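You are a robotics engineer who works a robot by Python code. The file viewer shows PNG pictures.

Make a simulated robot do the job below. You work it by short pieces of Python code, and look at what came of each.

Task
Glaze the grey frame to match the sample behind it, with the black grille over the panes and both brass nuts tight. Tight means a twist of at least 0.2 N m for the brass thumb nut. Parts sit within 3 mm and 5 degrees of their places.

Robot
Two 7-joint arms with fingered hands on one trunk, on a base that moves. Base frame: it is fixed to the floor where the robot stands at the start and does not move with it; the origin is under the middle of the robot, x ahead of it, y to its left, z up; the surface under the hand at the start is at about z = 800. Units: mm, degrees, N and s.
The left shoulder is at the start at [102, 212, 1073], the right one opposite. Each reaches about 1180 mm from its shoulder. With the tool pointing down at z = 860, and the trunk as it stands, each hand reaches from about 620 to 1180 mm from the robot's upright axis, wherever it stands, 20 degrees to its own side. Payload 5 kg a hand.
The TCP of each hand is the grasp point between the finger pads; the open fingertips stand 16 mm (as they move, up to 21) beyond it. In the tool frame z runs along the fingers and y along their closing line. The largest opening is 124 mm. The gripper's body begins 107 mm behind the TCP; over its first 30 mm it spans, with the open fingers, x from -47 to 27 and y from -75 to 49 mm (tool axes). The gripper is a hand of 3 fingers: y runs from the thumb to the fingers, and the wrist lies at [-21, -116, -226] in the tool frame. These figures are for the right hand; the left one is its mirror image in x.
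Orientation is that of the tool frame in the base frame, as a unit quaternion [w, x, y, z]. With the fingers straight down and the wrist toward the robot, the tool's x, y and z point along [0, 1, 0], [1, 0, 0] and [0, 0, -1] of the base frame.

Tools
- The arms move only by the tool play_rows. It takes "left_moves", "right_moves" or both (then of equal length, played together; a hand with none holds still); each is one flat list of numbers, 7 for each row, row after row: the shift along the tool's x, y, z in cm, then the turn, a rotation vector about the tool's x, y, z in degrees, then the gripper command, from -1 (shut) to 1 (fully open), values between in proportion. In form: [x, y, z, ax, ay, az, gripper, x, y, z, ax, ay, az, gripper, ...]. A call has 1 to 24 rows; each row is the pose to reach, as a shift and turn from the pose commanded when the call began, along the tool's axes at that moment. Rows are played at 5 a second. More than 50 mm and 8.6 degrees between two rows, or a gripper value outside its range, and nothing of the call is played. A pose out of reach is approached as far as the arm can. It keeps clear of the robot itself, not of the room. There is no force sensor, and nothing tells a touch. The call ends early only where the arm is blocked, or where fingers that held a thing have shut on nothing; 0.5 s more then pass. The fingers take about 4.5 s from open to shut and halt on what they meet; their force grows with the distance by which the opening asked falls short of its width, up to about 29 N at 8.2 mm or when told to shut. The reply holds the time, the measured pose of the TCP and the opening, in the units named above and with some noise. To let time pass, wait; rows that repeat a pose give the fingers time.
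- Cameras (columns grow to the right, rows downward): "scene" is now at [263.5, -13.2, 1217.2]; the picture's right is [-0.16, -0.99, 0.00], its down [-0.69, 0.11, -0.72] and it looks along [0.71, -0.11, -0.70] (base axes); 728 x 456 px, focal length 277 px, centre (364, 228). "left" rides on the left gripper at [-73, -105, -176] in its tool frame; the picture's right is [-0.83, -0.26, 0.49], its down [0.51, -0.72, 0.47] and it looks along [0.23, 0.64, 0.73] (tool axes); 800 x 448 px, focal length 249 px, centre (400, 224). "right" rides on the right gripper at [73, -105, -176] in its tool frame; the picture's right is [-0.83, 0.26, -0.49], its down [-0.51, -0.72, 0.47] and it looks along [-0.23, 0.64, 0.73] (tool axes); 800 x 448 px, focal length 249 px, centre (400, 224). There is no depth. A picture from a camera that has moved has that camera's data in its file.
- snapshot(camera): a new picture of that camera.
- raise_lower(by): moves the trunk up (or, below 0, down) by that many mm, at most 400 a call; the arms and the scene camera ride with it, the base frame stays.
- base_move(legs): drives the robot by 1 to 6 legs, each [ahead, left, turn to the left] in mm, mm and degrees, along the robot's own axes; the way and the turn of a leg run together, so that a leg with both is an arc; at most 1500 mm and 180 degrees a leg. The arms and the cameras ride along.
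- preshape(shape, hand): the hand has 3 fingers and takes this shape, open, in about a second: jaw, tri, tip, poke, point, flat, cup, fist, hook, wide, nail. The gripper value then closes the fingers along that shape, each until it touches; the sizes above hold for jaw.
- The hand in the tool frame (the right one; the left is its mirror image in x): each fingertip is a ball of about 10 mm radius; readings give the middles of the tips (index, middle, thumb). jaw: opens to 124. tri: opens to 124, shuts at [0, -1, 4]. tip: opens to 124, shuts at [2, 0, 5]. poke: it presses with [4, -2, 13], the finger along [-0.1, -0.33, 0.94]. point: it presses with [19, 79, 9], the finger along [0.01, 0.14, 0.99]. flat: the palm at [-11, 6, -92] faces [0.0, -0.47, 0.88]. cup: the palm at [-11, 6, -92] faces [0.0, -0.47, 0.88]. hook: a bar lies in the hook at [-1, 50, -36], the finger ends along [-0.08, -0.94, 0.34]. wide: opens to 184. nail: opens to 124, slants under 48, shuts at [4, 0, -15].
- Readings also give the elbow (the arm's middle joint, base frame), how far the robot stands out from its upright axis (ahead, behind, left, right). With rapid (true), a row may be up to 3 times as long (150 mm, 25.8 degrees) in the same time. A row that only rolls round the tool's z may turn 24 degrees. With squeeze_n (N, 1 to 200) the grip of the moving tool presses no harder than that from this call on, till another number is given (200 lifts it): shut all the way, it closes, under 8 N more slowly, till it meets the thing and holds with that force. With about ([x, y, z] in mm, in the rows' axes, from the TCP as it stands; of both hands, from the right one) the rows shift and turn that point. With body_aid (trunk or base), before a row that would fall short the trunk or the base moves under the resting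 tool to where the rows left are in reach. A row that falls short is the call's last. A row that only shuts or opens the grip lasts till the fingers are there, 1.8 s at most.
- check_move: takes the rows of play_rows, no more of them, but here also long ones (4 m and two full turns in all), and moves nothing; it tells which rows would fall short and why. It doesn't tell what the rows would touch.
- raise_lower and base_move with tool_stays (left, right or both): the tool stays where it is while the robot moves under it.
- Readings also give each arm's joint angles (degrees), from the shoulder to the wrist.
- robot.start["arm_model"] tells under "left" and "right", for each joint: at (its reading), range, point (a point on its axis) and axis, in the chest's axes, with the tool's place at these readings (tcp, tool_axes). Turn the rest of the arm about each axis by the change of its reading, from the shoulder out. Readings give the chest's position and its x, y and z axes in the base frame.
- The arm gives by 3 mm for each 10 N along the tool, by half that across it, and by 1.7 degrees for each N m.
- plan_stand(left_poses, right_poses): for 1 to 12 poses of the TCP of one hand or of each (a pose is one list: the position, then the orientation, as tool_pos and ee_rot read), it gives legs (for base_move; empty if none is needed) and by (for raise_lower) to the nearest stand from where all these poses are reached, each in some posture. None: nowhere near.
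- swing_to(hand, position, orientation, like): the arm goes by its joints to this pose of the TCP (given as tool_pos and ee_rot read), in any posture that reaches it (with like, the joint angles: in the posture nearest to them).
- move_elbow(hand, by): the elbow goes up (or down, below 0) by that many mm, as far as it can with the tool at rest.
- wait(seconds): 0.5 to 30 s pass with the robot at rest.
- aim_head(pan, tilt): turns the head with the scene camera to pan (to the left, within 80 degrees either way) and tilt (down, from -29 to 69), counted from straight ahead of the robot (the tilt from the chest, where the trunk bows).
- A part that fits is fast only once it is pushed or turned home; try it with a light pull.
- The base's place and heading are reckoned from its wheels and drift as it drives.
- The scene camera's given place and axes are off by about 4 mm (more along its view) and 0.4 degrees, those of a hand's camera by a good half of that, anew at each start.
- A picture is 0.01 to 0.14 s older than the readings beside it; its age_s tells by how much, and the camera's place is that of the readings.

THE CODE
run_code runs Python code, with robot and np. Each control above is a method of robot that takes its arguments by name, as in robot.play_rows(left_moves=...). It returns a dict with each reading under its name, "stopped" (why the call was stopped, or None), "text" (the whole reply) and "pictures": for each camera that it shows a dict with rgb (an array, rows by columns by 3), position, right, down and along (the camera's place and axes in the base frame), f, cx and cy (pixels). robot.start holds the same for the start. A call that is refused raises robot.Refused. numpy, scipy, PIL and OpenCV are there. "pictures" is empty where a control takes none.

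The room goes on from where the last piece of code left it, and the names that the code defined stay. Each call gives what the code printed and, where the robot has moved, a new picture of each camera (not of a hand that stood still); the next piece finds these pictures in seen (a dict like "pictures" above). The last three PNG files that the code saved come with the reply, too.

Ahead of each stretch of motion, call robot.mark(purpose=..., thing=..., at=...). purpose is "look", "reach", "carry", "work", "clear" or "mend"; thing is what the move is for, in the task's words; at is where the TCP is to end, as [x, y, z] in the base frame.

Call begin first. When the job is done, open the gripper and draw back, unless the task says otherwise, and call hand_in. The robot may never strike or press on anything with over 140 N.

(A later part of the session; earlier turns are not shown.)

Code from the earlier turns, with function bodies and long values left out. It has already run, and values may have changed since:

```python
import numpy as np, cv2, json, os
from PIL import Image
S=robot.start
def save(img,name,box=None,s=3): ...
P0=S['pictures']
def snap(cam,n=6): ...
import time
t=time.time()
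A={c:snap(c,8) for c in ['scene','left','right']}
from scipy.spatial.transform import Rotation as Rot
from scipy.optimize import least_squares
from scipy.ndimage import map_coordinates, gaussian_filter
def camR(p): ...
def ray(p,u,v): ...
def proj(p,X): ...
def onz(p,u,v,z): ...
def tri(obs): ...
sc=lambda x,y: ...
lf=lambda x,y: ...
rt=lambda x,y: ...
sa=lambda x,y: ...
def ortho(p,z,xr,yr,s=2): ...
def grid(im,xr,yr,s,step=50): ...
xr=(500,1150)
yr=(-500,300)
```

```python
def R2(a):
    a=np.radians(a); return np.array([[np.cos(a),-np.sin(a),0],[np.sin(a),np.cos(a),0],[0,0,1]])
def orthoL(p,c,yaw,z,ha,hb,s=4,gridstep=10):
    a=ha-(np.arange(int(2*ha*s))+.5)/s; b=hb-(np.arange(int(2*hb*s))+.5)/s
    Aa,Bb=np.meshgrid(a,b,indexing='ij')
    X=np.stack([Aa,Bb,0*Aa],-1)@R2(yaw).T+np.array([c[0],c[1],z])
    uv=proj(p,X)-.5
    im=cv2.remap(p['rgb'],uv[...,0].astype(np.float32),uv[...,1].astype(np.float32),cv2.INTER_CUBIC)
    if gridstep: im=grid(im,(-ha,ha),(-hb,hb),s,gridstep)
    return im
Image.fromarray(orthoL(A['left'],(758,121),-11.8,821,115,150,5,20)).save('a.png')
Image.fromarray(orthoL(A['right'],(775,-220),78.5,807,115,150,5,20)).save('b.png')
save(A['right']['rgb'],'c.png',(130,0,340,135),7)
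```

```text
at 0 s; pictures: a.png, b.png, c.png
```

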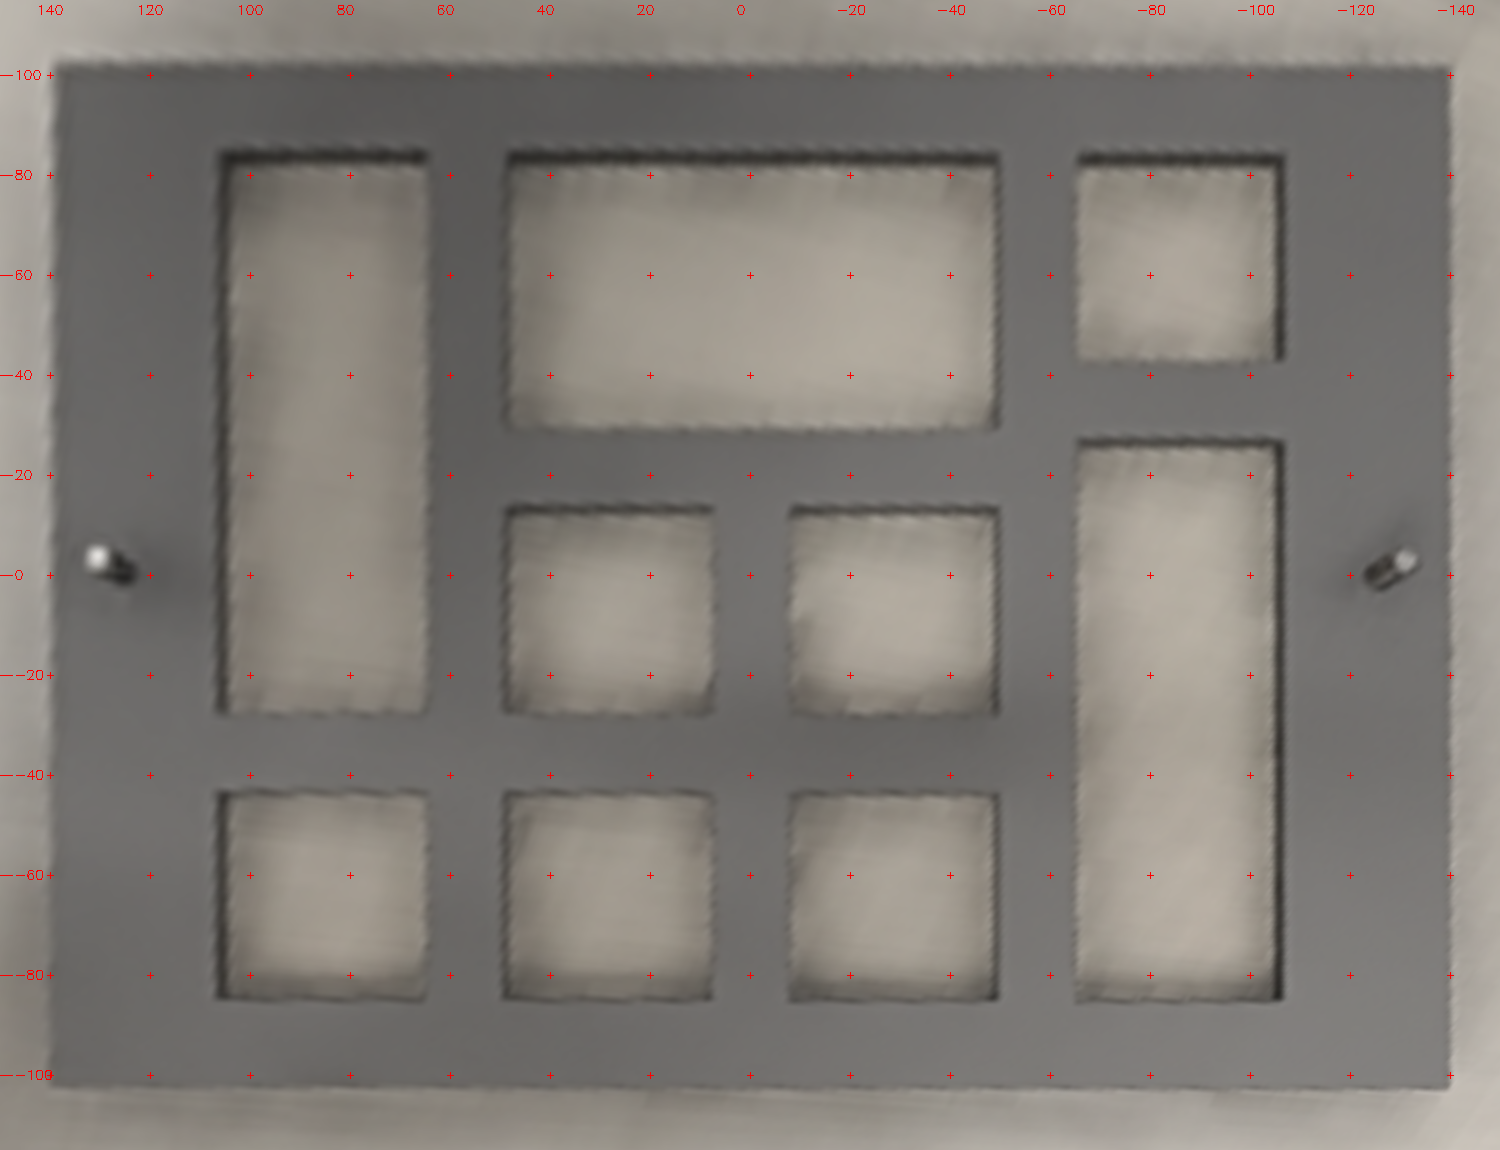

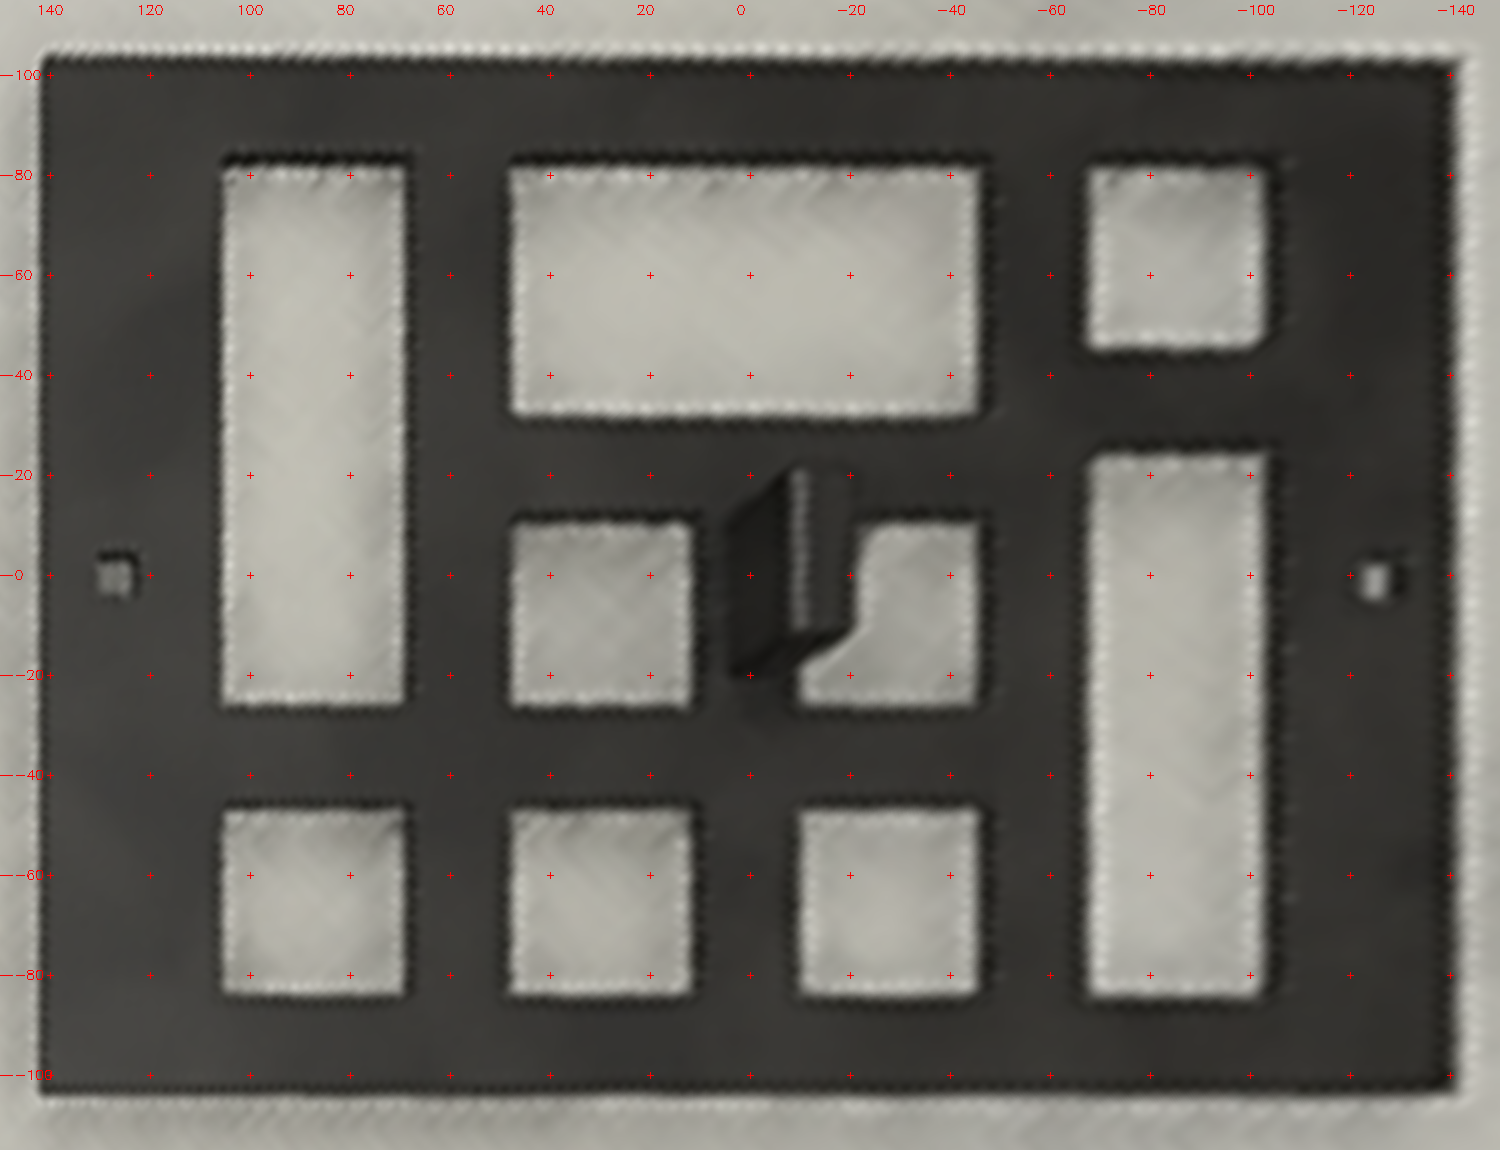

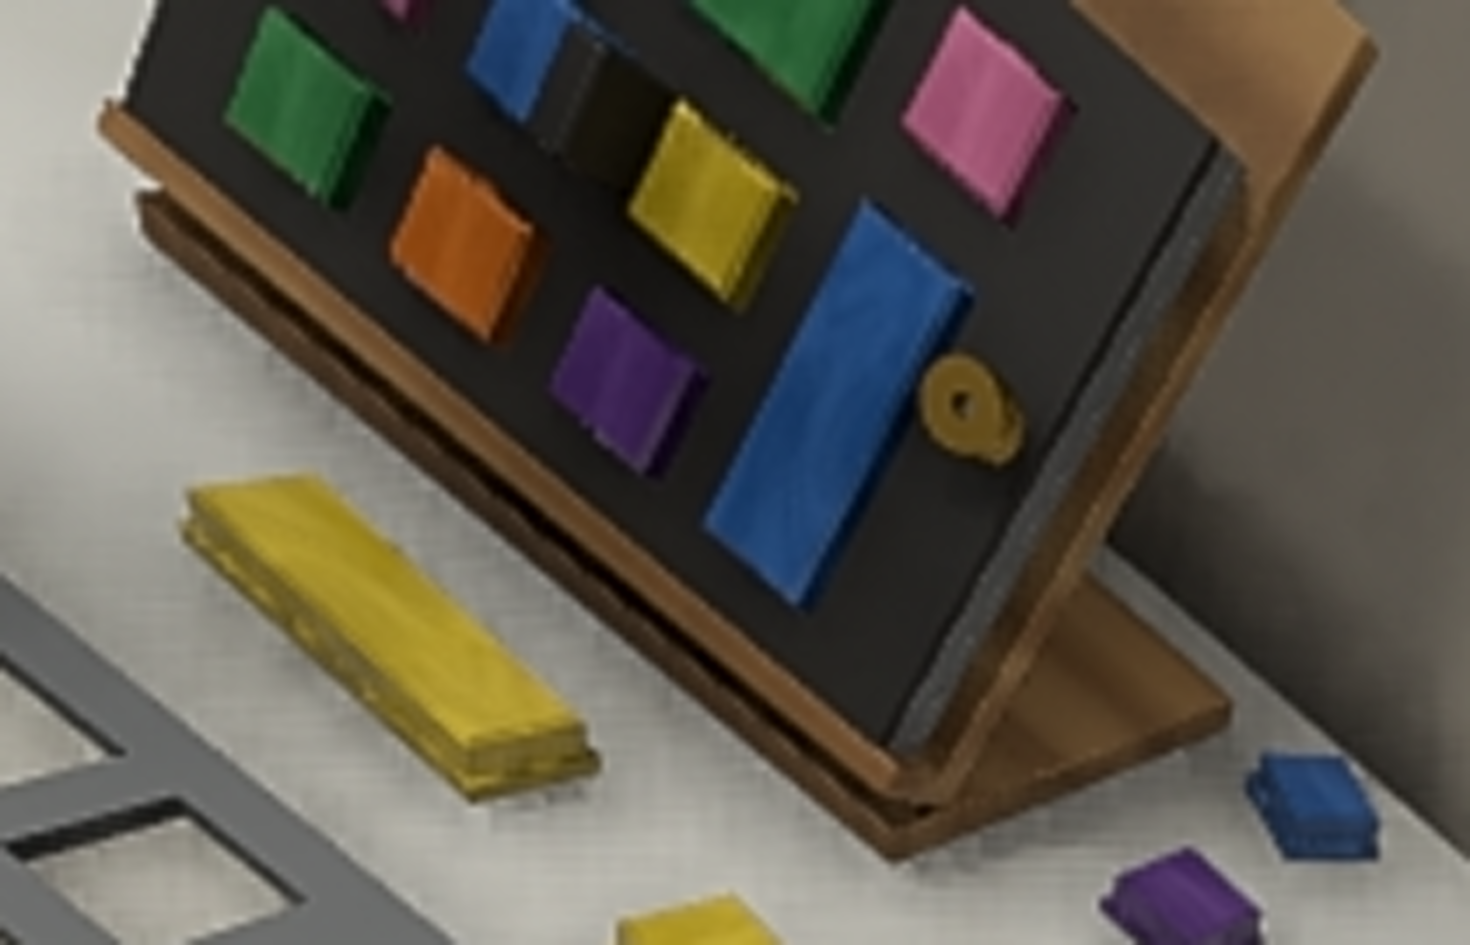

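```python
LIB=r'''
POCK={'pinkL':(28.5,85.5,56.5,21),'greenL':(57,0,28,49.5),'pinkS':(64,-85.5,21,21),'blueS':(-7,28.5,21,21),'yellowS':(-7,-28.5,21,21),
      'blueL':(-28.5,-85.5,56.5,21),'greenS':(-64,85.5,21,21),'orangeS':(-64,28.5,21,21),'purpleS':(-64,-28.5,21,21)}
PN=list(POCK)
SG=np.array([[1,1],[-1,1],[-1,-1],[1,-1]],float)   # ccw
def plateRects(q,kind):
    g=q['pg'] if kind=='frame' else q['gg']
    rs=[(0,0,q['ha'],q['hb'])]
    for n in PN:
        a,b,ha,hb=POCK[n]; da=q['da']   # extra height of the far row
        lo,hi=a-ha,a+ha
        lo+= da if lo>40 else -da
        hi+= da if hi>20 else -da
        rs.append(((lo+hi)/2,b,(hi-lo)/2+g,hb+g))
    return np.array(rs)*q['s']
def plateV(q,kind,pre=None):
    pre=pre or kind
    rs=plateRects(q,kind); V=[]
    for k,(a,b,ha,hb) in enumerate(rs):
        th=(q['fth'] if k==0 else q['pd']) if kind=='frame' else q['gth']
        for z in (0,-th):
            V+= [[a+s[0]*ha,b+s[1]*hb,z] for s in SG]
    return np.array(V)@objR(q,pre).T+objP(q,pre)
def objR(q,pre):
    return R2(q[pre+'_yaw'])@Rot.from_rotvec([q.get(pre+'_rx',0),q.get(pre+'_ry',0),0],degrees=True).as_matrix()
def objP(q,pre): return np.array([q[pre+'_x'],q[pre+'_y'],q[pre+'_z']])
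def corr(v,q):
    c=v['cam']; R0=v['R0'] if 'R0' in v else camR(v); v['R0']=R0
    i=v.get('id','')
    dr=np.array([q[c+'_r%d'%k]+q.get(i+'_jr%d'%k,0) for k in range(3)]); dt=np.array([q[c+'_t%d'%k]+q.get(i+'_jt%d'%k,0) for k in range(3)])
    R=R0@Rot.from_rotvec(dr,degrees=True).as_matrix()
    return dict(position=v['position']+R0@dt,right=R[:,0],down=R[:,1],along=R[:,2],f=v['f']*(1+q.get(c+'_f',0)),cx=v['cx'],cy=v['cy'],rgb=v['rgb'],R=R)
def pj(c,X):
    Y=(np.asarray(X,float)-c['position'])@c['R']
    return np.stack([c['cx']+c['f']*Y[...,0]/Y[...,2],c['cy']+c['f']*Y[...,1]/Y[...,2]],-1)
def findedge(img,uv,n,rng,ming):
    # rising edge along n
    s=np.arange(-rng-1.5,rng+1.51,.25)
    pts=uv[None]+s[:,None]*n[None]-.5
    if pts[:,0].min()<0 or pts[:,1].min()<0 or pts[:,0].max()>img.shape[1]-1 or pts[:,1].max()>img.shape[0]-1: return None
    pr=map_coordinates(img,[pts[:,1],pts[:,0]],order=1)
    g=np.zeros_like(pr); g[2:-2]=pr[4:]-pr[:-4]
    k=6+np.argmax(g[6:-6])
    if g[k]<ming or k<=6 or k>=len(s)-7: return None
    w=np.clip(g[k-4:k+5]-.4*g[k],0,None)
    return uv+n*(w@s[k-4:k+5]/w.sum())
def plateMeas(v,q,kind,rng=3,pre=None,skip=(),step=3,mask=None):
    pre=pre or kind
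    c=corr(v,q); V=plateV(q,kind,pre); rs=plateRects(q,kind); gray=v['rgbf'].mean(2)
    Ro=objR(q,pre); Cl=(c['position']-objP(q,pre))@Ro; Vl=(V-objP(q,pre))@Ro
    if mask is None: mask=v.get('mask')
    out=[]
    for k,(a,b,ha,hb) in enumerate(rs):
        if k>0 and PN[k-1] in skip: continue
        if k==0 and 'outer' in skip: continue
        for e in range(4):
            i,j=8*k+e,8*k+(e+1)%4
            d=Vl[j]-Vl[i]; L=np.linalg.norm(d); d/=L; nout=np.array([d[1],-d[0],0]); nfree=nout if k==0 else -nout
            vis=(Cl-Vl[i])@nfree>0
            if ((V[[i,j]]-c['position'])@c['along']).min()<30: continue
            cands=[(i+4,j+4,1)] if vis else [(i,j,1)]
            if vis and kind=='frame': cands.append((i,j,-1))
            for (ii,jj,pol) in cands:
                u0,u1=pj(c,V[[ii,jj]]); Lp=np.linalg.norm(u1-u0); tp=(u1-u0)/Lp; n=np.array([tp[1],-tp[0]])
                if n@(pj(c,V[ii]+Ro@nfree)-u0)<0: n=-n
                N=int(min(Lp,400)/step)
                for t in (np.arange(N)+.5)/max(N,1):
                    X=V[ii]*(1-t)+V[jj]*t; Xl=Vl[ii]*(1-t)+Vl[jj]*t; uv=pj(c,X)
                    if min(np.linalg.norm(uv-u0),np.linalg.norm(uv-u1))<2.5: continue
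                    if not(3<uv[0]<gray.shape[1]-3 and 3<uv[1]<gray.shape[0]-3): continue
                    if mask is not None and mask[int(uv[1]),int(uv[0])]: continue
                    if vis and kind=='frame':
                        w=abs(n@(pj(c,V[i]*(1-t)+V[j]*t)-pj(c,V[i+4]*(1-t)+V[j+4]*t)))
                        if w<(2.2 if pol<0 else 1.5): continue
                    if k>0:
                        zo=0 if ii!=i else Vl[i+4][2]
                        Y=Xl+(Cl-Xl)*(zo-Xl[2])/(Cl[2]-Xl[2]); tt=(Y-Vl[i])@d
                        if tt<3 or tt>L-3: continue
                    m=findedge(gray,uv,n*pol,rng,6)
                    if m is not None: out.append((ii,jj,t,m[0],m[1],n[0]*pol,n[1]*pol))
    return np.array(out).reshape(-1,7)
def edgeRes(c,V,M,bias=0):
    X=V[M[:,0].astype(int)]*(1-M[:,2:3])+V[M[:,1].astype(int)]*M[:,2:3]
    return ((pj(c,X)-M[:,3:5])*M[:,5:7]).sum(1)-bias
def solve(q,free,resf,prior,verbose=True):
    x0=np.array([q[k] for k in free],float)
    def f(x):
        qq=dict(q); qq.update(zip(free,x))
        r=resf(qq); r=np.sign(r)*np.sqrt(np.log1p(r*r))
        return np.concatenate([r,[(qq[k]-m)/s for k,(m,s) in prior.items() if k in free]])
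    s=least_squares(f,x0,x_scale='jac',diff_step=None,max_nfev=40)
    q=dict(q); q.update(zip(free,s.x))
    sd=np.sqrt(np.diag(np.linalg.pinv(s.jac.T@s.jac)))
    if verbose: print(', '.join('%s=%.3f±%.2f'%(k,q[k],e) for k,e in zip(free,sd)))
    return q
def drawV(c,V,im,box,s,col=(255,0,0),quads=None):
    uv=(pj(c,V)-box[:2])*s
    for k in (quads if quads is not None else range(len(V)//4)):
        if ((V[4*k:4*k+4]-c['position'])@c['along']).min()<20: continue
        cv2.polylines(im,[np.round((uv[4*k:4*k+4]-.5)*16).astype(np.int32)],True,col,1,cv2.LINE_AA,4)
def crop(v,box,s):
    x0,y0,x1,y1=box
    return cv2.resize(np.ascontiguousarray(v['rgb'][y0:y1,x0:x1]),None,fx=s,fy=s,interpolation=cv2.INTER_CUBIC)
'''
exec(LIB)
for c in A: A[c]['cam']=c; A[c]['id']='A'+c
q=dict(s=1,da=0,pg=0,gg=-2.5,ha=102.5,hb=140,fth=14,pd=8,gth=3,frame_x=758,frame_y=121,frame_z=821,frame_yaw=-11.8,grille_x=775,grille_y=-220,grille_z=808,grille_yaw=78.5)
PRI={}
for c in A:
    for k in range(3):
        q[c+'_r%d'%k]=0;q[c+'_t%d'%k]=0
        PRI[c+'_r%d'%k]=(0,.3 if c=='scene' else .18); PRI[c+'_t%d'%k]=(0,(3 if c=='scene' else 1.7)*(1.6 if k==2 else 1))
    q[c+'_b']=0;PRI[c+'_b']=(0,.2); q[c+'_f']=0; PRI[c+'_f']=(0,.002)
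# coarse: manual corners
man=[('frame',0,[sc(397,266),lf(271,840),rt(211,101)]),('frame',3,[sc(1181,289),lf(806,686),rt(594,413)]),('frame',2,[sc(1098,725),lf(1177,1203),rt(168,573)]),('frame',1,[sc(103,685),lf(348,1259)]),
('grille',3,[sa(253,304),lf(842,470),rt(832,436)]),('grille',2,[sa(702,314),rt(1036,606)]),('grille',1,[sa(834,757),rt(750,884)]),('grille',0,[sa(234,737),rt(431,645)])]
camfree=[c+'_%s%d'%(t,k) for c in A for t in 'rt' for k in range(3)]
pose=lambda n:[n+'_x',n+'_y',n+'_z',n+'_yaw']
def rf(q): return np.concatenate([pj(corr(v,q),plateV(q,k)[i])-uv for k,i,o in man for v,uv in o])/.7
q=solve(q,camfree+pose('frame')+pose('grille')+['s'],rf,PRI)
print(rf(q)*.7)
for it in range(3):
    Ms=[(v,k,plateMeas(v,q,k,rng=2 if it==0 else 1.5)) for v in A.values() for k in ('frame','grille')]
    def rf(q):
        Vs={k:plateV(q,k) for k in ('frame','grille')}
        return np.concatenate([edgeRes(corr(v,q),Vs[k],M,q[v['cam']+'_b']) for v,k,M in Ms])/.4
    q=solve(q,camfree+pose('frame')+pose('grille')+['s','da','pg','gg','ha','hb','fth','pd','gth']+[c+'_b' for c in A],rf,PRI,it==2)
for v,k,M in Ms: print(v['cam'],k,len(M),edgeRes(corr(v,q),plateV(q,k),M,q[v['cam']+'_b']).std())
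```

```text
scene_r0=-0.433±0.19, scene_r1=-0.043±0.18, scene_r2=-0.114±0.18, scene_t0=0.634±2.19, scene_t1=2.509±2.33, scene_t2=-1.988±2.59, left_r0=0.082±0.16, left_r1=-0.032±0.17, left_r2=-0.155±0.15, left_t0=-0.075±1.59, left_t1=-1.490±1.45, left_t2=-0.211±2.17, right_r0=-0.102±0.14, right_r1=-0.006±0.15, right_r2=0.013±0.14, right_t0=-0.928±1.58, right_t1=-0.017±1.51, right_t2=-0.190±2.04, frame_x=760.836±2.31, frame_y=118.955±2.01, frame_z=815.740±3.39, frame_yaw=-11.796±0.17, grille_x=776.387±2.40, grille_y=-218.225±1.74, grille_z=802.342±3.51, grille_yaw=78.449±0.23, s=1.013±0.01
[-0.13  0.04 -0.27 -0.11  0.42  0.26  0.01  0.01 -0.53 -0.09  0.23 -0.49 -0.18 -0.28  0.13 -0.   -0.59  0.47 -0.08  0.23  0.38 -0.03  0.15  0.27  0.01 -0.21
 -0.34 -0.01 -0.45  0.4   0.11  0.23  0.56 -0.11 -0.27 -0.53  0.24 -0.    0.04 -0.11]
scene_r0=-0.466±0.05, scene_r1=-0.172±0.09, scene_r2=-0.073±0.08, scene_t0=3.606±1.42, scene_t1=0.885±1.63, scene_t2=-2.618±1.82, left_r0=0.143±0.07, left_r1=0.114±0.07, left_r2=-0.223±0.08, left_t0=-1.166±1.52, left_t1=-2.012±1.23, left_t2=-0.280±1.97, right_r0=0.111±0.07, right_r1=0.105±0.06, right_r2=0.048±0.08, right_t0=-2.038±1.46, right_t1=0.952±1.34, right_t2=0.604±1.78, frame_x=761.159±1.90, frame_y=118.378±1.58, frame_z=816.938±2.69, frame_yaw=-11.865±0.11, grille_x=776.680±1.93, grille_y=-218.949±1.33, grille_z=804.156±2.75, grille_yaw=78.415±0.11, s=1.019±0.00, da=-0.151±0.04, pg=-0.455±0.04, gg=-2.337±0.07, ha=102.113±0.06, hb=139.400±0.06, fth=14.489±0.21, pd=7.478±0.15, gth=4.483±0.21, scene_b=0.013±0.03, left_b=-0.022±0.04, right_b=0.005±0.03
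scene frame 352 0.17759342189470856
scene grille 209 0.18435429197054898
left frame 499 0.1887835204256425
left grille 351 0.0867024026668871
right frame 569 0.1687100110173747
right grille 370 0.1263965325427962
at 0 s; pictures: none, as the robot has not moved
```

```python
POCK.update({'pinkL':(29,87,57,21),'greenL':(58,0,28,50),'pinkS':(65,-87,21,21),'blueS':(-7,29,21,21),'yellowS':(-7,-29,21,21),
      'blueL':(-29,-87,57,21),'greenS':(-65,87,21,21),'orangeS':(-65,29,21,21),'purpleS':(-65,-29,21,21)})
q.update(s=1,da=0,pg=0,gg=-2,ha=104,hb=142)
for it in range(2):
    Ms=[(v,k,plateMeas(v,q,k,rng=1.5)) for v in A.values() for k in ('frame','grille')]
    q=solve(q,camfree+pose('frame')+pose('grille')+['da','pg','gg','ha','hb','fth','pd','gth'],rf,PRI,it==1)
LIB2=r'''
SIZE={n:POCK[n][2:] for n in PN}; SIZE['redS']=(21,21); SIZE['yellowL']=(57,21)
def paneV(q,n,pre=None):
    pre=pre or n
    ha,hb=SIZE[n]; ha+=q.get(n+'_da',0); hb+=q.get(n+'_db',0); V=[]
    for c,z0,z1 in ((q['c1'],0,q['h1']),(q['c2'],q['h1'],q['h2'])):
        for z in (z0,z1): V+=[[s[0]*(ha-c),s[1]*(hb-c),z] for s in SG]
    return np.array(V)@objR(q,pre).T+objP(q,pre)
BE=[(o+k*4+e,o+k*4+(e+1)%4) for o in (0,8) for k in (0,1) for e in range(4)]+[(o+e,o+4+e) for o in (0,8) for e in range(4)]
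def paneMeas(v,q,n,rng=2,pre=None,step=1.5,mask=None,ming=12):
    c=corr(v,q); V=paneV(q,n,pre)
    if mask is None: mask=v.get('mask')
    if ((V-c['position'])@c['along']).min()<30: return np.zeros((0,7))
    U=pj(c,V); H=[cv2.convexHull(U[o:o+8].astype(np.float32)) for o in (0,8)]
    ins=lambda p:max(cv2.pointPolygonTest(h,(float(p[0]),float(p[1])),True) for h in H)
    img=v['rgbf']; out=[]
    for i,j in BE:
        Lp=np.linalg.norm(U[j]-U[i]); N=int(Lp/step)
        if N<1: continue
        tp=(U[j]-U[i])/Lp
        for t in (np.arange(N)+.5)/N:
            uv=pj(c,V[i]*(1-t)+V[j]*t)
            if not(7<uv[0]<img.shape[1]-7 and 7<uv[1]<img.shape[0]-7): continue
            if mask is not None and mask[int(uv[1]),int(uv[0])]: continue
            nn=np.array([tp[1],-tp[0]])
            if ins(uv+nn)>ins(uv-nn): nn=-nn
            if ins(uv+nn)>-.9 or ins(uv-nn)<.8: continue
            x0,y0=max(int(uv[0])-12,0),max(int(uv[1])-12,0); sub=img[y0:y0+25,x0:x0+25]; o=np.array([x0,y0])
            g=lambda p:cv2.getRectSubPix(sub.astype(np.float32),(1,1),(float(p[0]-.5),float(p[1]-.5)))[0,0]
            d=g(uv-o+nn*(rng+1))-g(uv-o-nn*(rng+1)); d=d/(np.linalg.norm(d)+1e-6)
            m=findedge(sub@d,uv-o,nn,rng,ming)
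            if m is not None: out.append((i,j,t,m[0]+x0,m[1]+y0,nn[0],nn[1]))
    return np.array(out).reshape(-1,7)
def setpose(q,n,x,y,z,yaw): q.update({n+'_x':x,n+'_y':y,n+'_z':z,n+'_yaw':yaw})
def tile(v,q,V,half=None,size=300,M=None):
    c=corr(v,q); U=pj(c,V); m=(U.min(0)+U.max(0))/2
    half=half or int(np.ptp(U,axis=0).max()/2+6)
    x0,y0=int(m[0])-half,int(m[1])-half; s=size/(2*half)
    im=cv2.warpAffine(v['rgb'],np.array([[s,0,-x0*s+.5*s-.5],[0,s,-y0*s+.5*s-.5]]),(size,size),flags=cv2.INTER_CUBIC)
    drawV(c,V,im,np.array([x0,y0]),s,(0,255,255))
    if M is not None:
        for r in M: cv2.circle(im,(int((r[3]-x0)*s),int((r[4]-y0)*s)),1,(255,0,0),-1)
    return im
def sheet(ts,name,nc=5):
    while len(ts)%nc: ts.append(0*ts[0])
    Image.fromarray(np.vstack([np.hstack(ts[i:i+nc]) for i in range(0,len(ts),nc)])).save(name)
'''
exec(LIB2)
q.update(c1=1.5,c2=4,h1=6,h2=22)
cr=corr(A['right'],q)
init={'pinkL':((881,1058),-40),'pinkS':((618,958),-30),'blueL':((1045,752),30),'orangeS':((1180,680),-38),'greenL':((1155,538),21),'redS':((1025,528),3),'greenS':((990,441),-23),'purpleS':((896,384),-11),'blueS':((952,338),50),'yellowS':((694,408),-19),'yellowL':((555,260),75)}
for n,(uv,yaw) in init.items():
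    X=onz(cr,uv[0]/3,uv[1]/3,822); setpose(q,n,X[0],X[1],800,yaw)
use={n:['scene','right']+(['left'] if n in('redS','greenS','purpleS','yellowS','yellowL','greenL') else []) for n in init}
for it in range(4):
    PM=[(A[c],n,paneMeas(A[c],q,n,rng=2.5 if it<2 else 1.5,step=1)) for n in init for c in use[n]]
    def rp(q):
        cs={c:corr(A[c],q) for c in A}; Vs={n:paneV(q,n) for n in init}
        return np.concatenate([edgeRes(cs[v['cam']],Vs[n],M) for v,n,M in PM])/.4
    q=solve(q,[n+s for n in init for s in('_x','_y','_yaw')]+(['c1','c2','h1','h2'] if it>0 else []),rp,PRI,it==3)
print(rp(q).std()*.4)
sheet([tile(v,q,paneV(q,n),M=M,size=260) for v,n,M in PM],'a.png',6)
qq=dict(q); 
for n in init: qq[n+'_da']=0;qq[n+'_db']=0
qq=solve(qq,[n+s for n in init for s in('_x','_y','_yaw','_da','_db')],rp,PRI,False)
print({n:(round(qq[n+'_da'],1),round(qq[n+'_db'],1)) for n in init})
```

```text
scene_r0=-0.465±0.05, scene_r1=-0.172±0.09, scene_r2=-0.074±0.08, scene_t0=3.664±1.41, scene_t1=0.614±1.23, scene_t2=-2.482±1.74, left_r0=0.142±0.07, left_r1=0.117±0.07, left_r2=-0.224±0.08, left_t0=-0.923±1.19, left_t1=-2.031±1.23, left_t2=-0.526±1.72, right_r0=0.110±0.07, right_r1=0.103±0.06, right_r2=0.047±0.08, right_t0=-2.250±1.20, right_t1=0.792±1.19, right_t2=0.535±1.75, frame_x=760.844±1.48, frame_y=118.115±1.21, frame_z=817.514±1.51, frame_yaw=-11.864±0.11, grille_x=776.351±1.47, grille_y=-218.816±1.22, grille_z=804.750±1.52, grille_yaw=78.416±0.11, da=-0.029±0.04, pg=-0.093±0.03, gg=-2.009±0.06, ha=103.905±0.05, hb=141.847±0.06, fth=14.473±0.15, pd=7.470±0.09, gth=4.480±0.18
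pinkL_x=568.360±0.08, pinkL_y=-403.377±0.07, pinkL_yaw=-39.887±0.09, pinkS_x=560.309±0.09, pinkS_y=-264.546±0.08, pinkS_yaw=-31.897±0.31, blueL_x=774.927±0.14, blueL_y=-406.183±0.10, blueL_yaw=28.021±0.16, orangeS_x=897.319±0.23, orangeS_y=-482.961±0.20, orangeS_yaw=-38.899±0.76, greenL_x=1027.312±0.08, greenL_y=-410.108±0.11, greenL_yaw=20.510±0.12, redS_x=950.816±0.09, redS_y=-307.305±0.09, redS_yaw=3.816±0.32, greenS_x=1020.591±0.12, greenS_y=-243.583±0.11, greenS_yaw=-24.961±0.39, purpleS_x=1016.001±0.13, purpleS_y=-156.903±0.10, purpleS_yaw=-14.123±0.42, blueS_x=1109.916±0.31, blueS_y=-160.329±0.24, blueS_yaw=52.303±1.11, yellowS_x=879.361±0.09, yellowS_y=-77.750±0.08, yellowS_yaw=-20.321±0.31, yellowL_x=928.151±0.08, yellowL_y=56.554±0.10, yellowL_yaw=74.472±0.11, c1=1.148±0.03, c2=3.667±0.05, h1=7.590±0.25, h2=19.315±0.09
0.25714077929156803
{'pinkL': (np.float64(0.3), np.float64(0.4)), 'pinkS': (np.float64(0.4), np.float64(0.3)), 'blueL': (np.float64(-0.2), np.float64(-0.1)), 'orangeS': (np.float64(-0.1), np.float64(-0.1)), 'greenL': (np.float64(-0.3), np.float64(0.2)), 'redS': (np.float64(-0.3), np.float64(-0.2)), 'greenS': (np.float64(-0.2), np.float64(-0.2)), 'purpleS': (np.float64(-0.4), np.float64(-0.2)), 'blueS': (np.float64(-0.3), np.float64(0.1)), 'yellowS': (np.float64(-0.0), np.float64(0.2)), 'yellowL': (np.float64(0.2), np.float64(-0.2))}
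at 0 s; pictures: a.png
```

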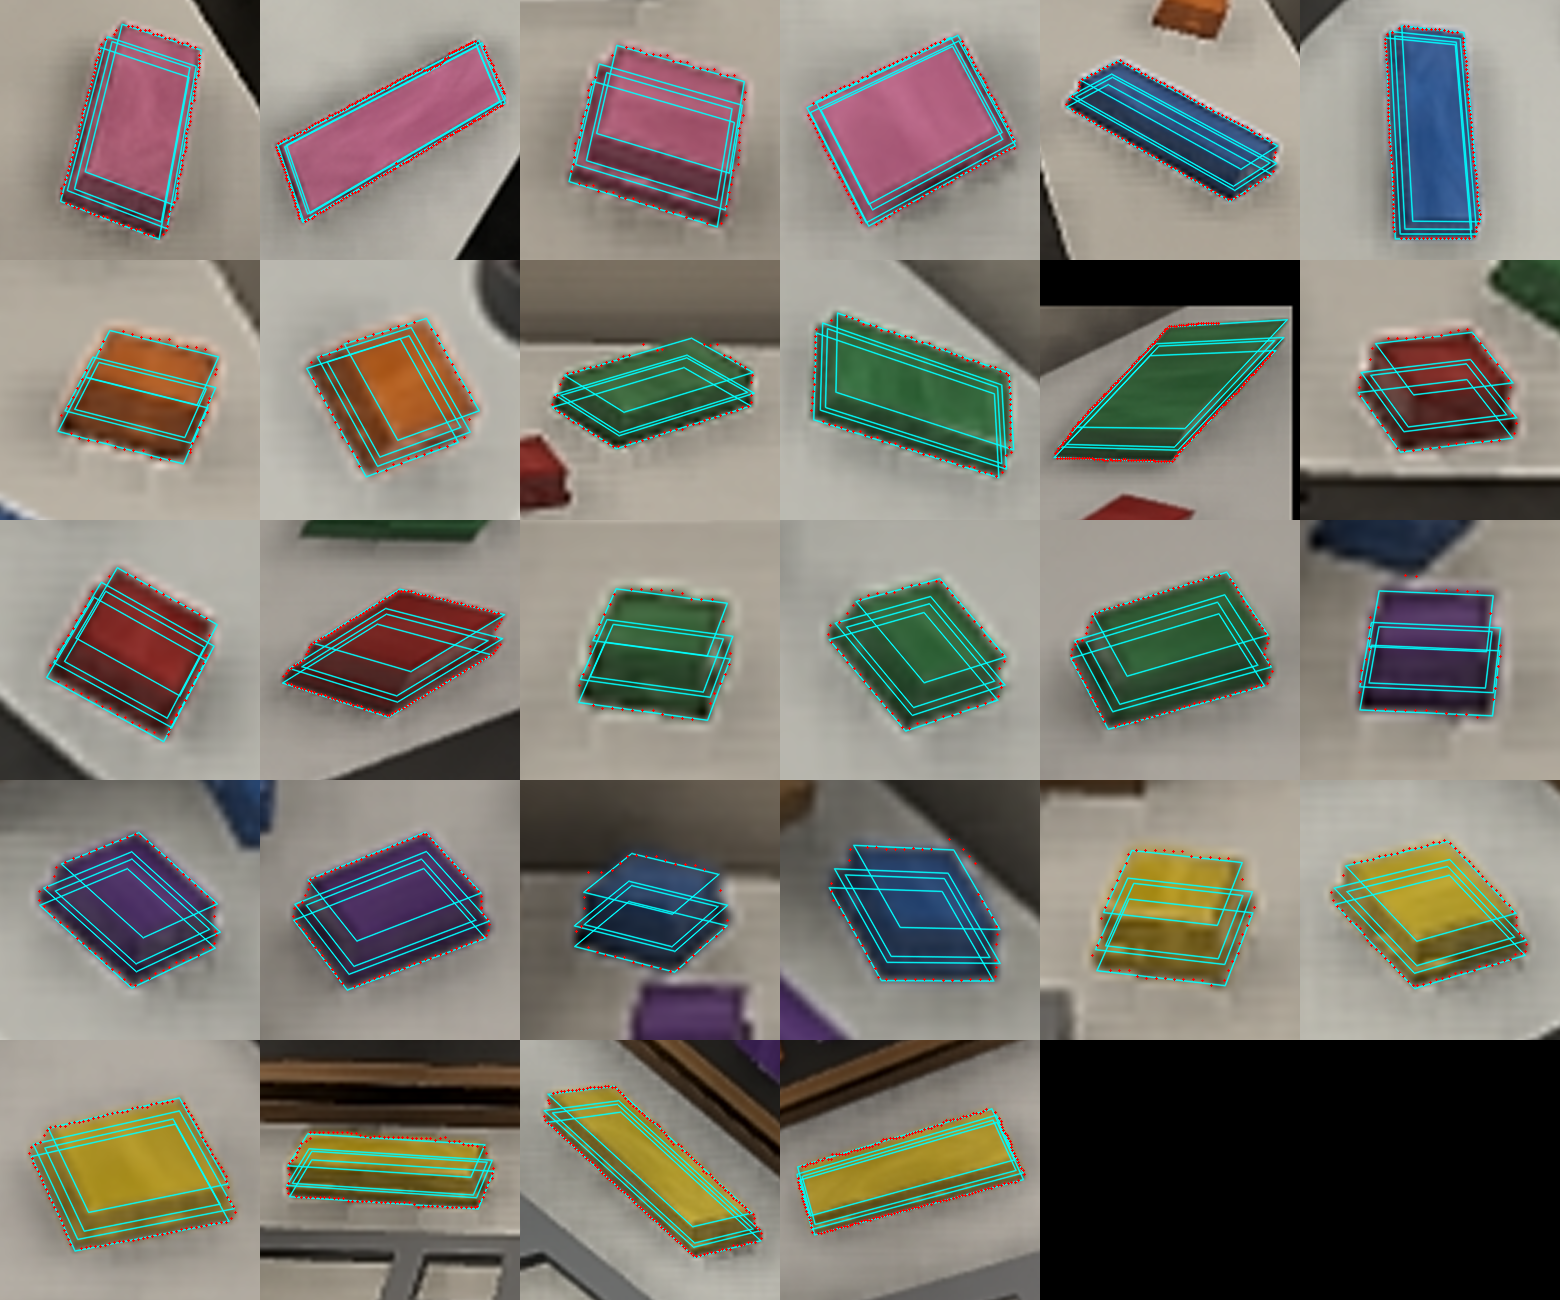

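```python
C={c:corr(A[c],q) for c in A}
s4=lambda x,y:(C['scene'],np.array([170+x/4,30+y/4]))
s7=lambda x,y:(C['scene'],np.array([170+x/7,140+y/7]))
s6=lambda x,y:(C['scene'],np.array([330+x/6,110+y/6]))
l3=lambda x,y:(C['left'],np.array([350+x/3,y/3]))
r3=lambda x,y:(C['right'],np.array([x/3,y/3]))
r7=lambda x,y:(C['right'],np.array([130+x/7,y/7]))
print('board top right',tri([s4(713,49),r7(1370,38)]))
print('board top left',tri([s4(264,45),l3(37,292)]))
print('ledge right',tri([s4(708,460),l3(688,470),r7(900,770)]))
print('sample top right',tri([s4(695,124),l3(573,74),r7(1212,142)]))
print('base back right',onz(*[r7(1232,718)[0]],*r7(1232,718)[1],800),'front',onz(C['right'],*r7(895,862)[1],800))
print('table far',onz(C['scene'],*s4(1292,400)[1],800),onz(C['scene'],*s4(730,388)[1],800),onz(C['scene'],*s4(0,372)[1],800))
print('nut1',tri([s6(561,802),r3(529,814)]),'nut2',onz(C['scene'],*s6(937,141)[1],818))
print('stud R top',tri([s7(1087,437),l3(922,892),r3(381,438)]),'stud L top',tri([s7(287,410),l3(320,1009)]))
print('studs', [objP(q,'frame')+objR(q,'frame')@[0,b,0] for b in (128,-128)])
print('handle top',tri([s6(476,445),(C['right'],np.array([200+365/6,90+648/6]))]),tri([s6(563,447),(C['right'],np.array([200+443/6,90+710/6]))]))
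save(A['scene']['rgb'],'a.png',(400,0,728,260),4)
ts=[crop(A['scene'],(408,230,438,260),14),crop(A['scene'],(471,120,501,150),14),crop(A['right'],(162,257,192,287),14),crop(A['right'],(254,43,284,73),14),crop(A['right'],(114,135,144,165),14),crop(A['left'],(640,284,670,314),14)]
sheet(ts,'b.png',3)
save(A['right']['rgb'],'c.png',(330,130,560,400),4)
```

```text
board top right (array([1109.84, -108.82, 1054.73]), [array([0.1, 0.2]), array([ 0. , -0.3])])
board top left (array([1167.15,  182.62, 1055.35]), [array([-0.1,  0.1]), array([ 0.1, -0.2])])
ledge right (array([962.86, -78.2 , 842.77]), [array([-0.4,  0.5]), array([ 0.5, -1.5]), array([-0.3,  0.1])])
sample top right (array([1065.67,  -90.67, 1022.95]), [array([0.1, 0.2]), array([0.1, 0.4]), array([ 0.1, -0.5])])
base back right [1139.02 -109.4   800.  ] front [968.6  -76.97 800.  ]
table far [1070.58 -580.27  800.  ] [1167.35 -119.33  800.  ] [1299.47  506.04  800.  ]
nut1 (array([ 601.12, -187.44,  815.99]), [array([-0., -0.]), array([0., 0.])]) nut2 [1016.4  -523.16  818.  ]
stud R top (array([734.52,  -5.72, 835.71]), [array([ 0. , -0.2]), array([-0.3,  0.1]), array([-0. ,  0.3])]) stud L top (array([786.25, 241.83, 836.13]), [array([ 0.2, -0. ]), array([-0.2,  0.2])])
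studs [array([787.16, 243.38, 817.51]), array([734.53,  -7.15, 817.51])]
handle top (array([ 775.08, -206.48,  830.82]), [array([0.3, 0.4]), array([-0.1, -0.6])]) (array([ 766.41, -238.13,  833.44]), [array([0., 0.]), array([-0., -0.])])
at 0 s; pictures: a.png, b.png, c.png
```

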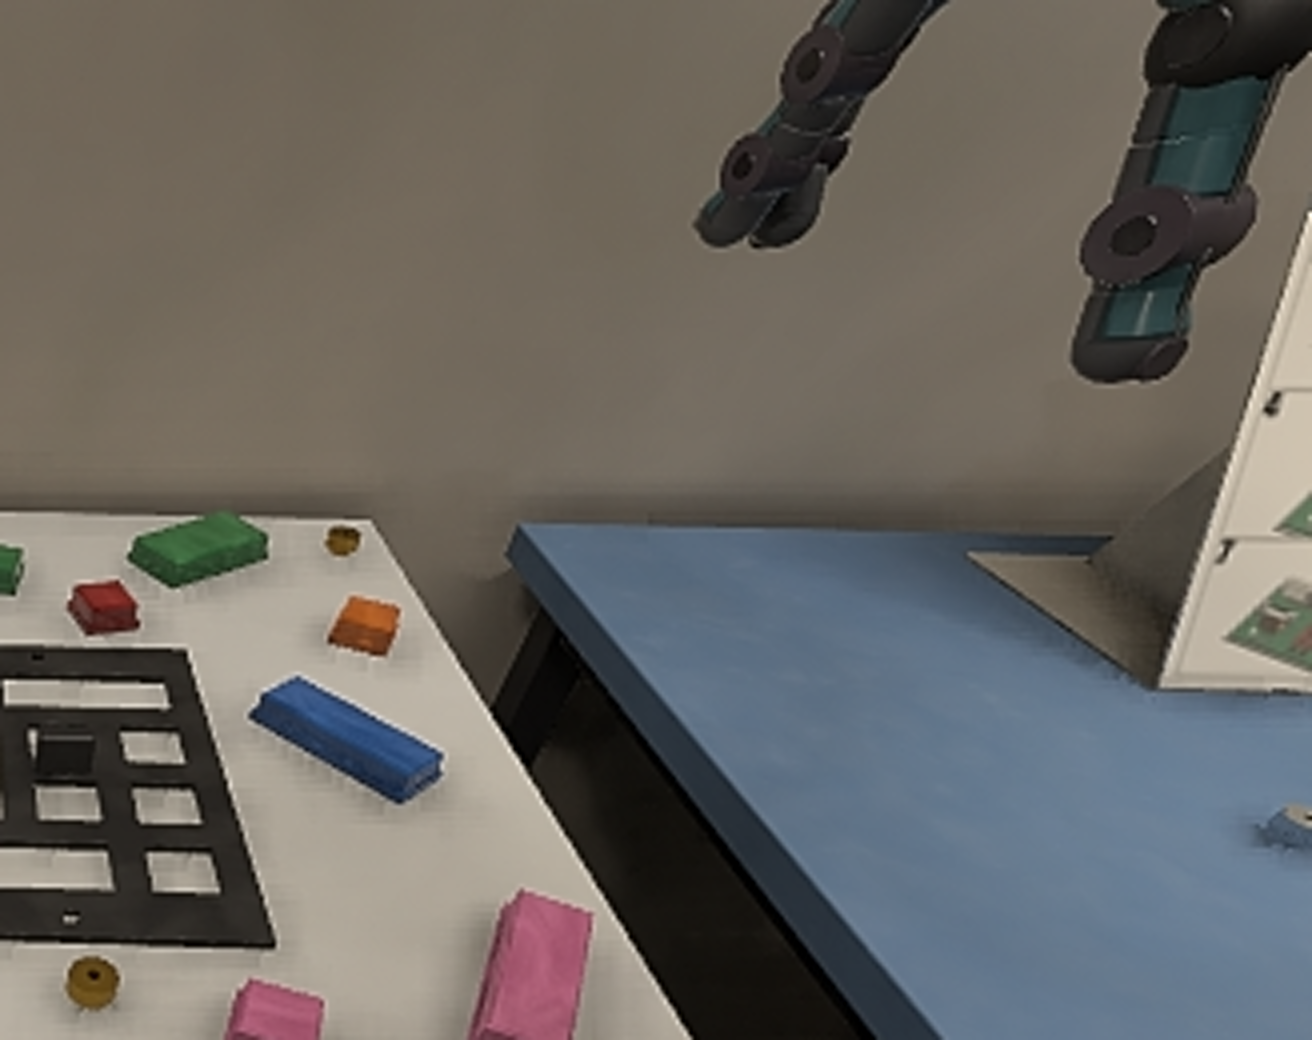

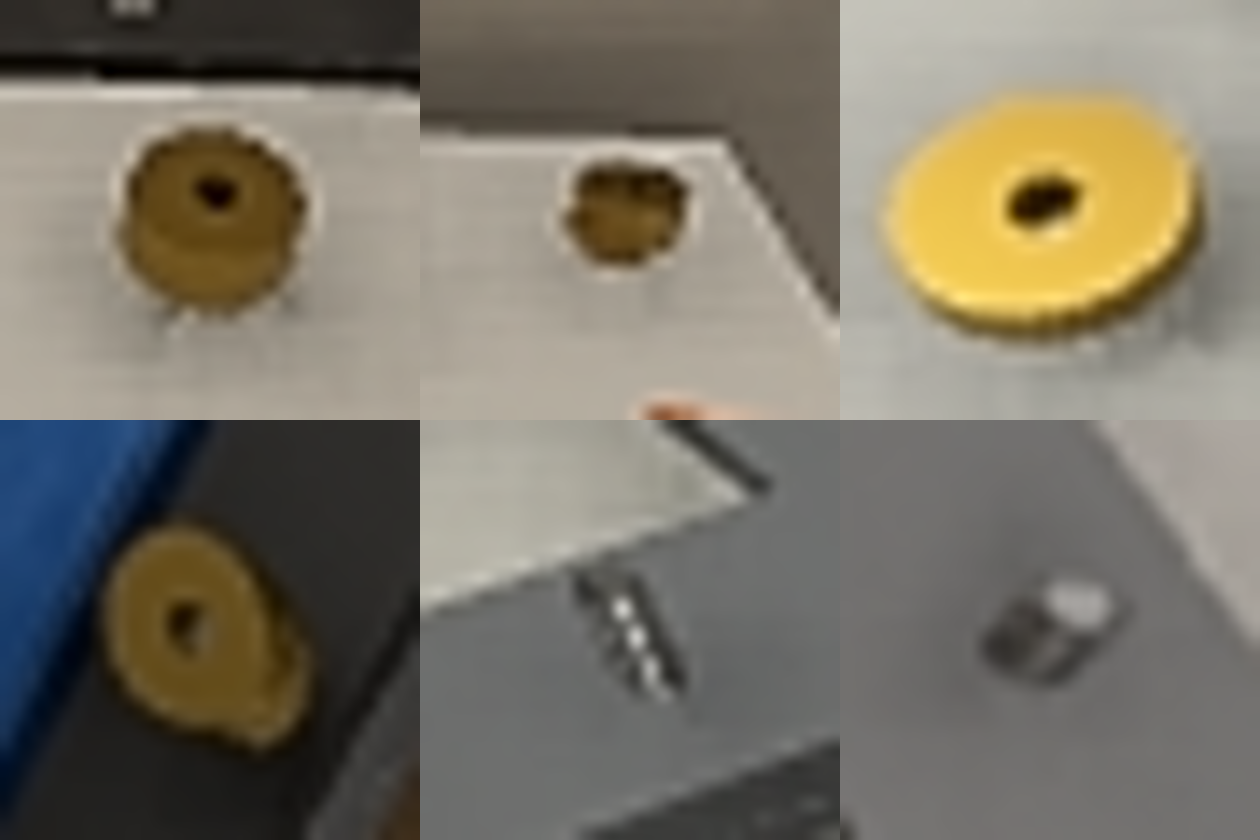

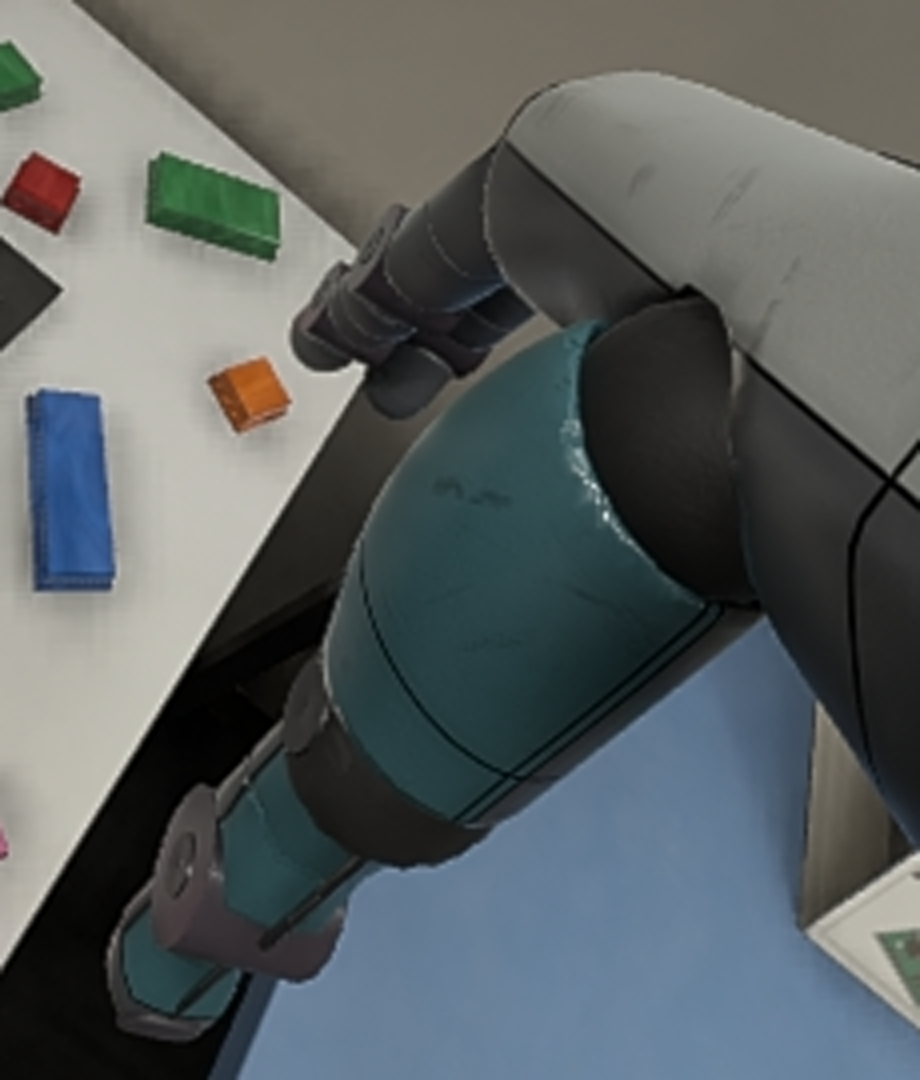

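```python
AM=S['arm_model']
ST={k:v for k,v in S.items() if k not in('pictures','arm_model')}
def fk(hand,qj,st=None):
    st=st or ST; m=AM[hand]; R=np.eye(3); t=np.zeros(3); pts=[]
    for i in range(7):
        ax=np.array(m['axis'][i]); p=np.array(m['point'][i]); pts.append(R@p+t)
        Ri=Rot.from_rotvec(ax/np.linalg.norm(ax)*np.radians(qj[i]-m['at'][i])).as_matrix()
        t=R@(p-Ri@p)+t; R=R@Ri
    Cc=np.array(st['chest axes']).T; c0=np.array(st['chest position'])
    return Cc@(R@np.array(m['tcp'])+t)+c0, Cc@R@np.array(m['tool_axes']).T, np.array(pts)@Cc.T+c0
RD=np.array([[0,1,0],[1,0,0],[0,0,-1.]])
def RT(psi): return R2(psi)@RD
def ik(hand,p,R,q0,st=None):
    rg=np.array(AM[hand]['range'])
    def f(x):
        a,B,_=fk(hand,x,st); return np.concatenate([a-p,Rot.from_matrix(B@R.T).as_rotvec()*300,(x-q0)*.003,((x-rg.mean(1))/(np.ptp(rg,axis=1)/2))**5*.5])
    s=least_squares(f,np.clip(q0,rg[:,0]+.1,rg[:,1]-.1),bounds=(rg[:,0],rg[:,1]),max_nfev=40)
    return s.x,np.linalg.norm(s.fun[:6])
print(fk('right',ST['right_joint angles']))
def pocketP(n): return objP(q,'frame')+objR(q,'frame')@[POCK[n][0],POCK[n][1],0]
T={n:objP(q,n)+[0,0,20] for n in PN}; T.update({'P'+n:pocketP(n)+[0,0,15] for n in ('pinkL','greenS','blueL','greenL','pinkS')})
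T.update(nut1=np.array([601,-187,817]),nut2=np.array([1018,-525,817]),studR=np.array([734,-6,840]),studL=np.array([786,242,840]),grille=np.array([775,-222,830]))
qr=np.array(ST['right_joint angles'])
for n,p in T.items():
    ok=[];q30,e=ik('right',p,RT(30),qr)
    for seq in (range(30,181,30),range(0,-91,-30)):
        x=q30
        for psi in seq:
            x,e=ik('right',p,RT(psi),x)
            if e<1: ok.append(psi)
    print(n,p.round(),sorted(ok),q30.round())
im=np.clip(A['right']['rgbf'][220:380,310:450]*3.5,0,255).astype(np.uint8); save(im,'a.png',None,6)
im=np.clip(A['scene']['rgbf'][110:330,470:620]*2.5,0,255).astype(np.uint8); save(im,'b.png',None,5)
```

```text
(array([ 604.31, -416.83, 1116.86]), array([[-0.,  1.,  0.],
       [ 1.,  0., -0.],
       [-0.,  0., -1.]]), array([[ 102.51, -127.5 , 1072.61],
       [ 102.51, -211.2 , 1072.61],
       [  97.94, -347.39, 1117.91],
       [ 119.73, -661.16, 1238.35],
       [ 248.12, -608.51, 1283.27],
       [ 488.26, -438.21, 1342.2 ],
       [ 521.52, -438.21, 1298.34]]))
pinkL [ 568. -403.  820.] [-90, -60, -30, 0, 30, 60, 90, 120, 150, 180] [ 17.  74.  26. 129.  80. -66.   2.]
greenL [1027. -410.  820.] [-30, 0, 30] [-44. 143.  59.  44. 136. -47. -38.]
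pinkS [ 560. -265.  820.] [-90, -60, 30, 60, 90, 120, 150, 180] [ 10. 110.  14. 139.  66. -37.  42.]
blueS [1110. -160.  820.] [] [-56. 147.  90.  60.  89. -42.  -2.]
yellowS [879. -78. 820.] [0, 30, 60] [-40. 143.  68.  92.  81. -42.  33.]
blueL [ 775. -406.  820.] [-90, -60, -30, 0, 30, 60, 90, 120, 150, 180] [-20. 113.  44. 101. 103. -37.  -5.]
greenS [1021. -244.  820.] [0, 30] [-45. 146.  69.  59. 111. -43. -11.]
orangeS [ 897. -483.  820.] [-90, -60, -30, 0, 30, 60, 90] [-25. 128.  36.  72. 143. -36. -40.]
purpleS [1016. -157.  820.] [] [-55. 147.  90.  65.  87. -50.   3.]
PpinkL [807. 197. 833.] [] [-57. 147.  90. 108.  55. -51.  56.]
PgreenS [715. 217. 833.] [] [-58. 147.  90. 117.  52. -56.  64.]
PblueL [715.  39. 833.] [30, 60, 90] [-42. 145.  75. 116.  62. -57.  62.]
PgreenL [818. 106. 833.] [] [-56. 147.  90. 104.  60. -56.  49.]
PpinkS [807.  20. 833.] [30, 60] [-44. 147.  76. 102.  68. -52.  49.]
nut1 [ 601 -187  817] [-90, -60, -30, 0, 30, 60, 90, 120, 150, 180] [ -3. 128.  25. 136.  55. -31.  66.]
nut2 [1018 -525  817] [-60, -30, 0, 30] [-53. 143.  78.  25. 129. -60. -51.]
studR [734  -6 840] [0, 30, 60, 90] [-33. 143.  64. 115.  67. -48.  60.]
studL [786 242 840] [] [-57. 147.  90. 111.  53. -50.  59.]
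grille [ 775 -222  830] [-90, -60, -30, 0, 30, 60, 90, 120, 150, 180] [-20. 128.  44. 110.  85. -32.  30.]
at 0 s; pictures: a.png, b.png
```

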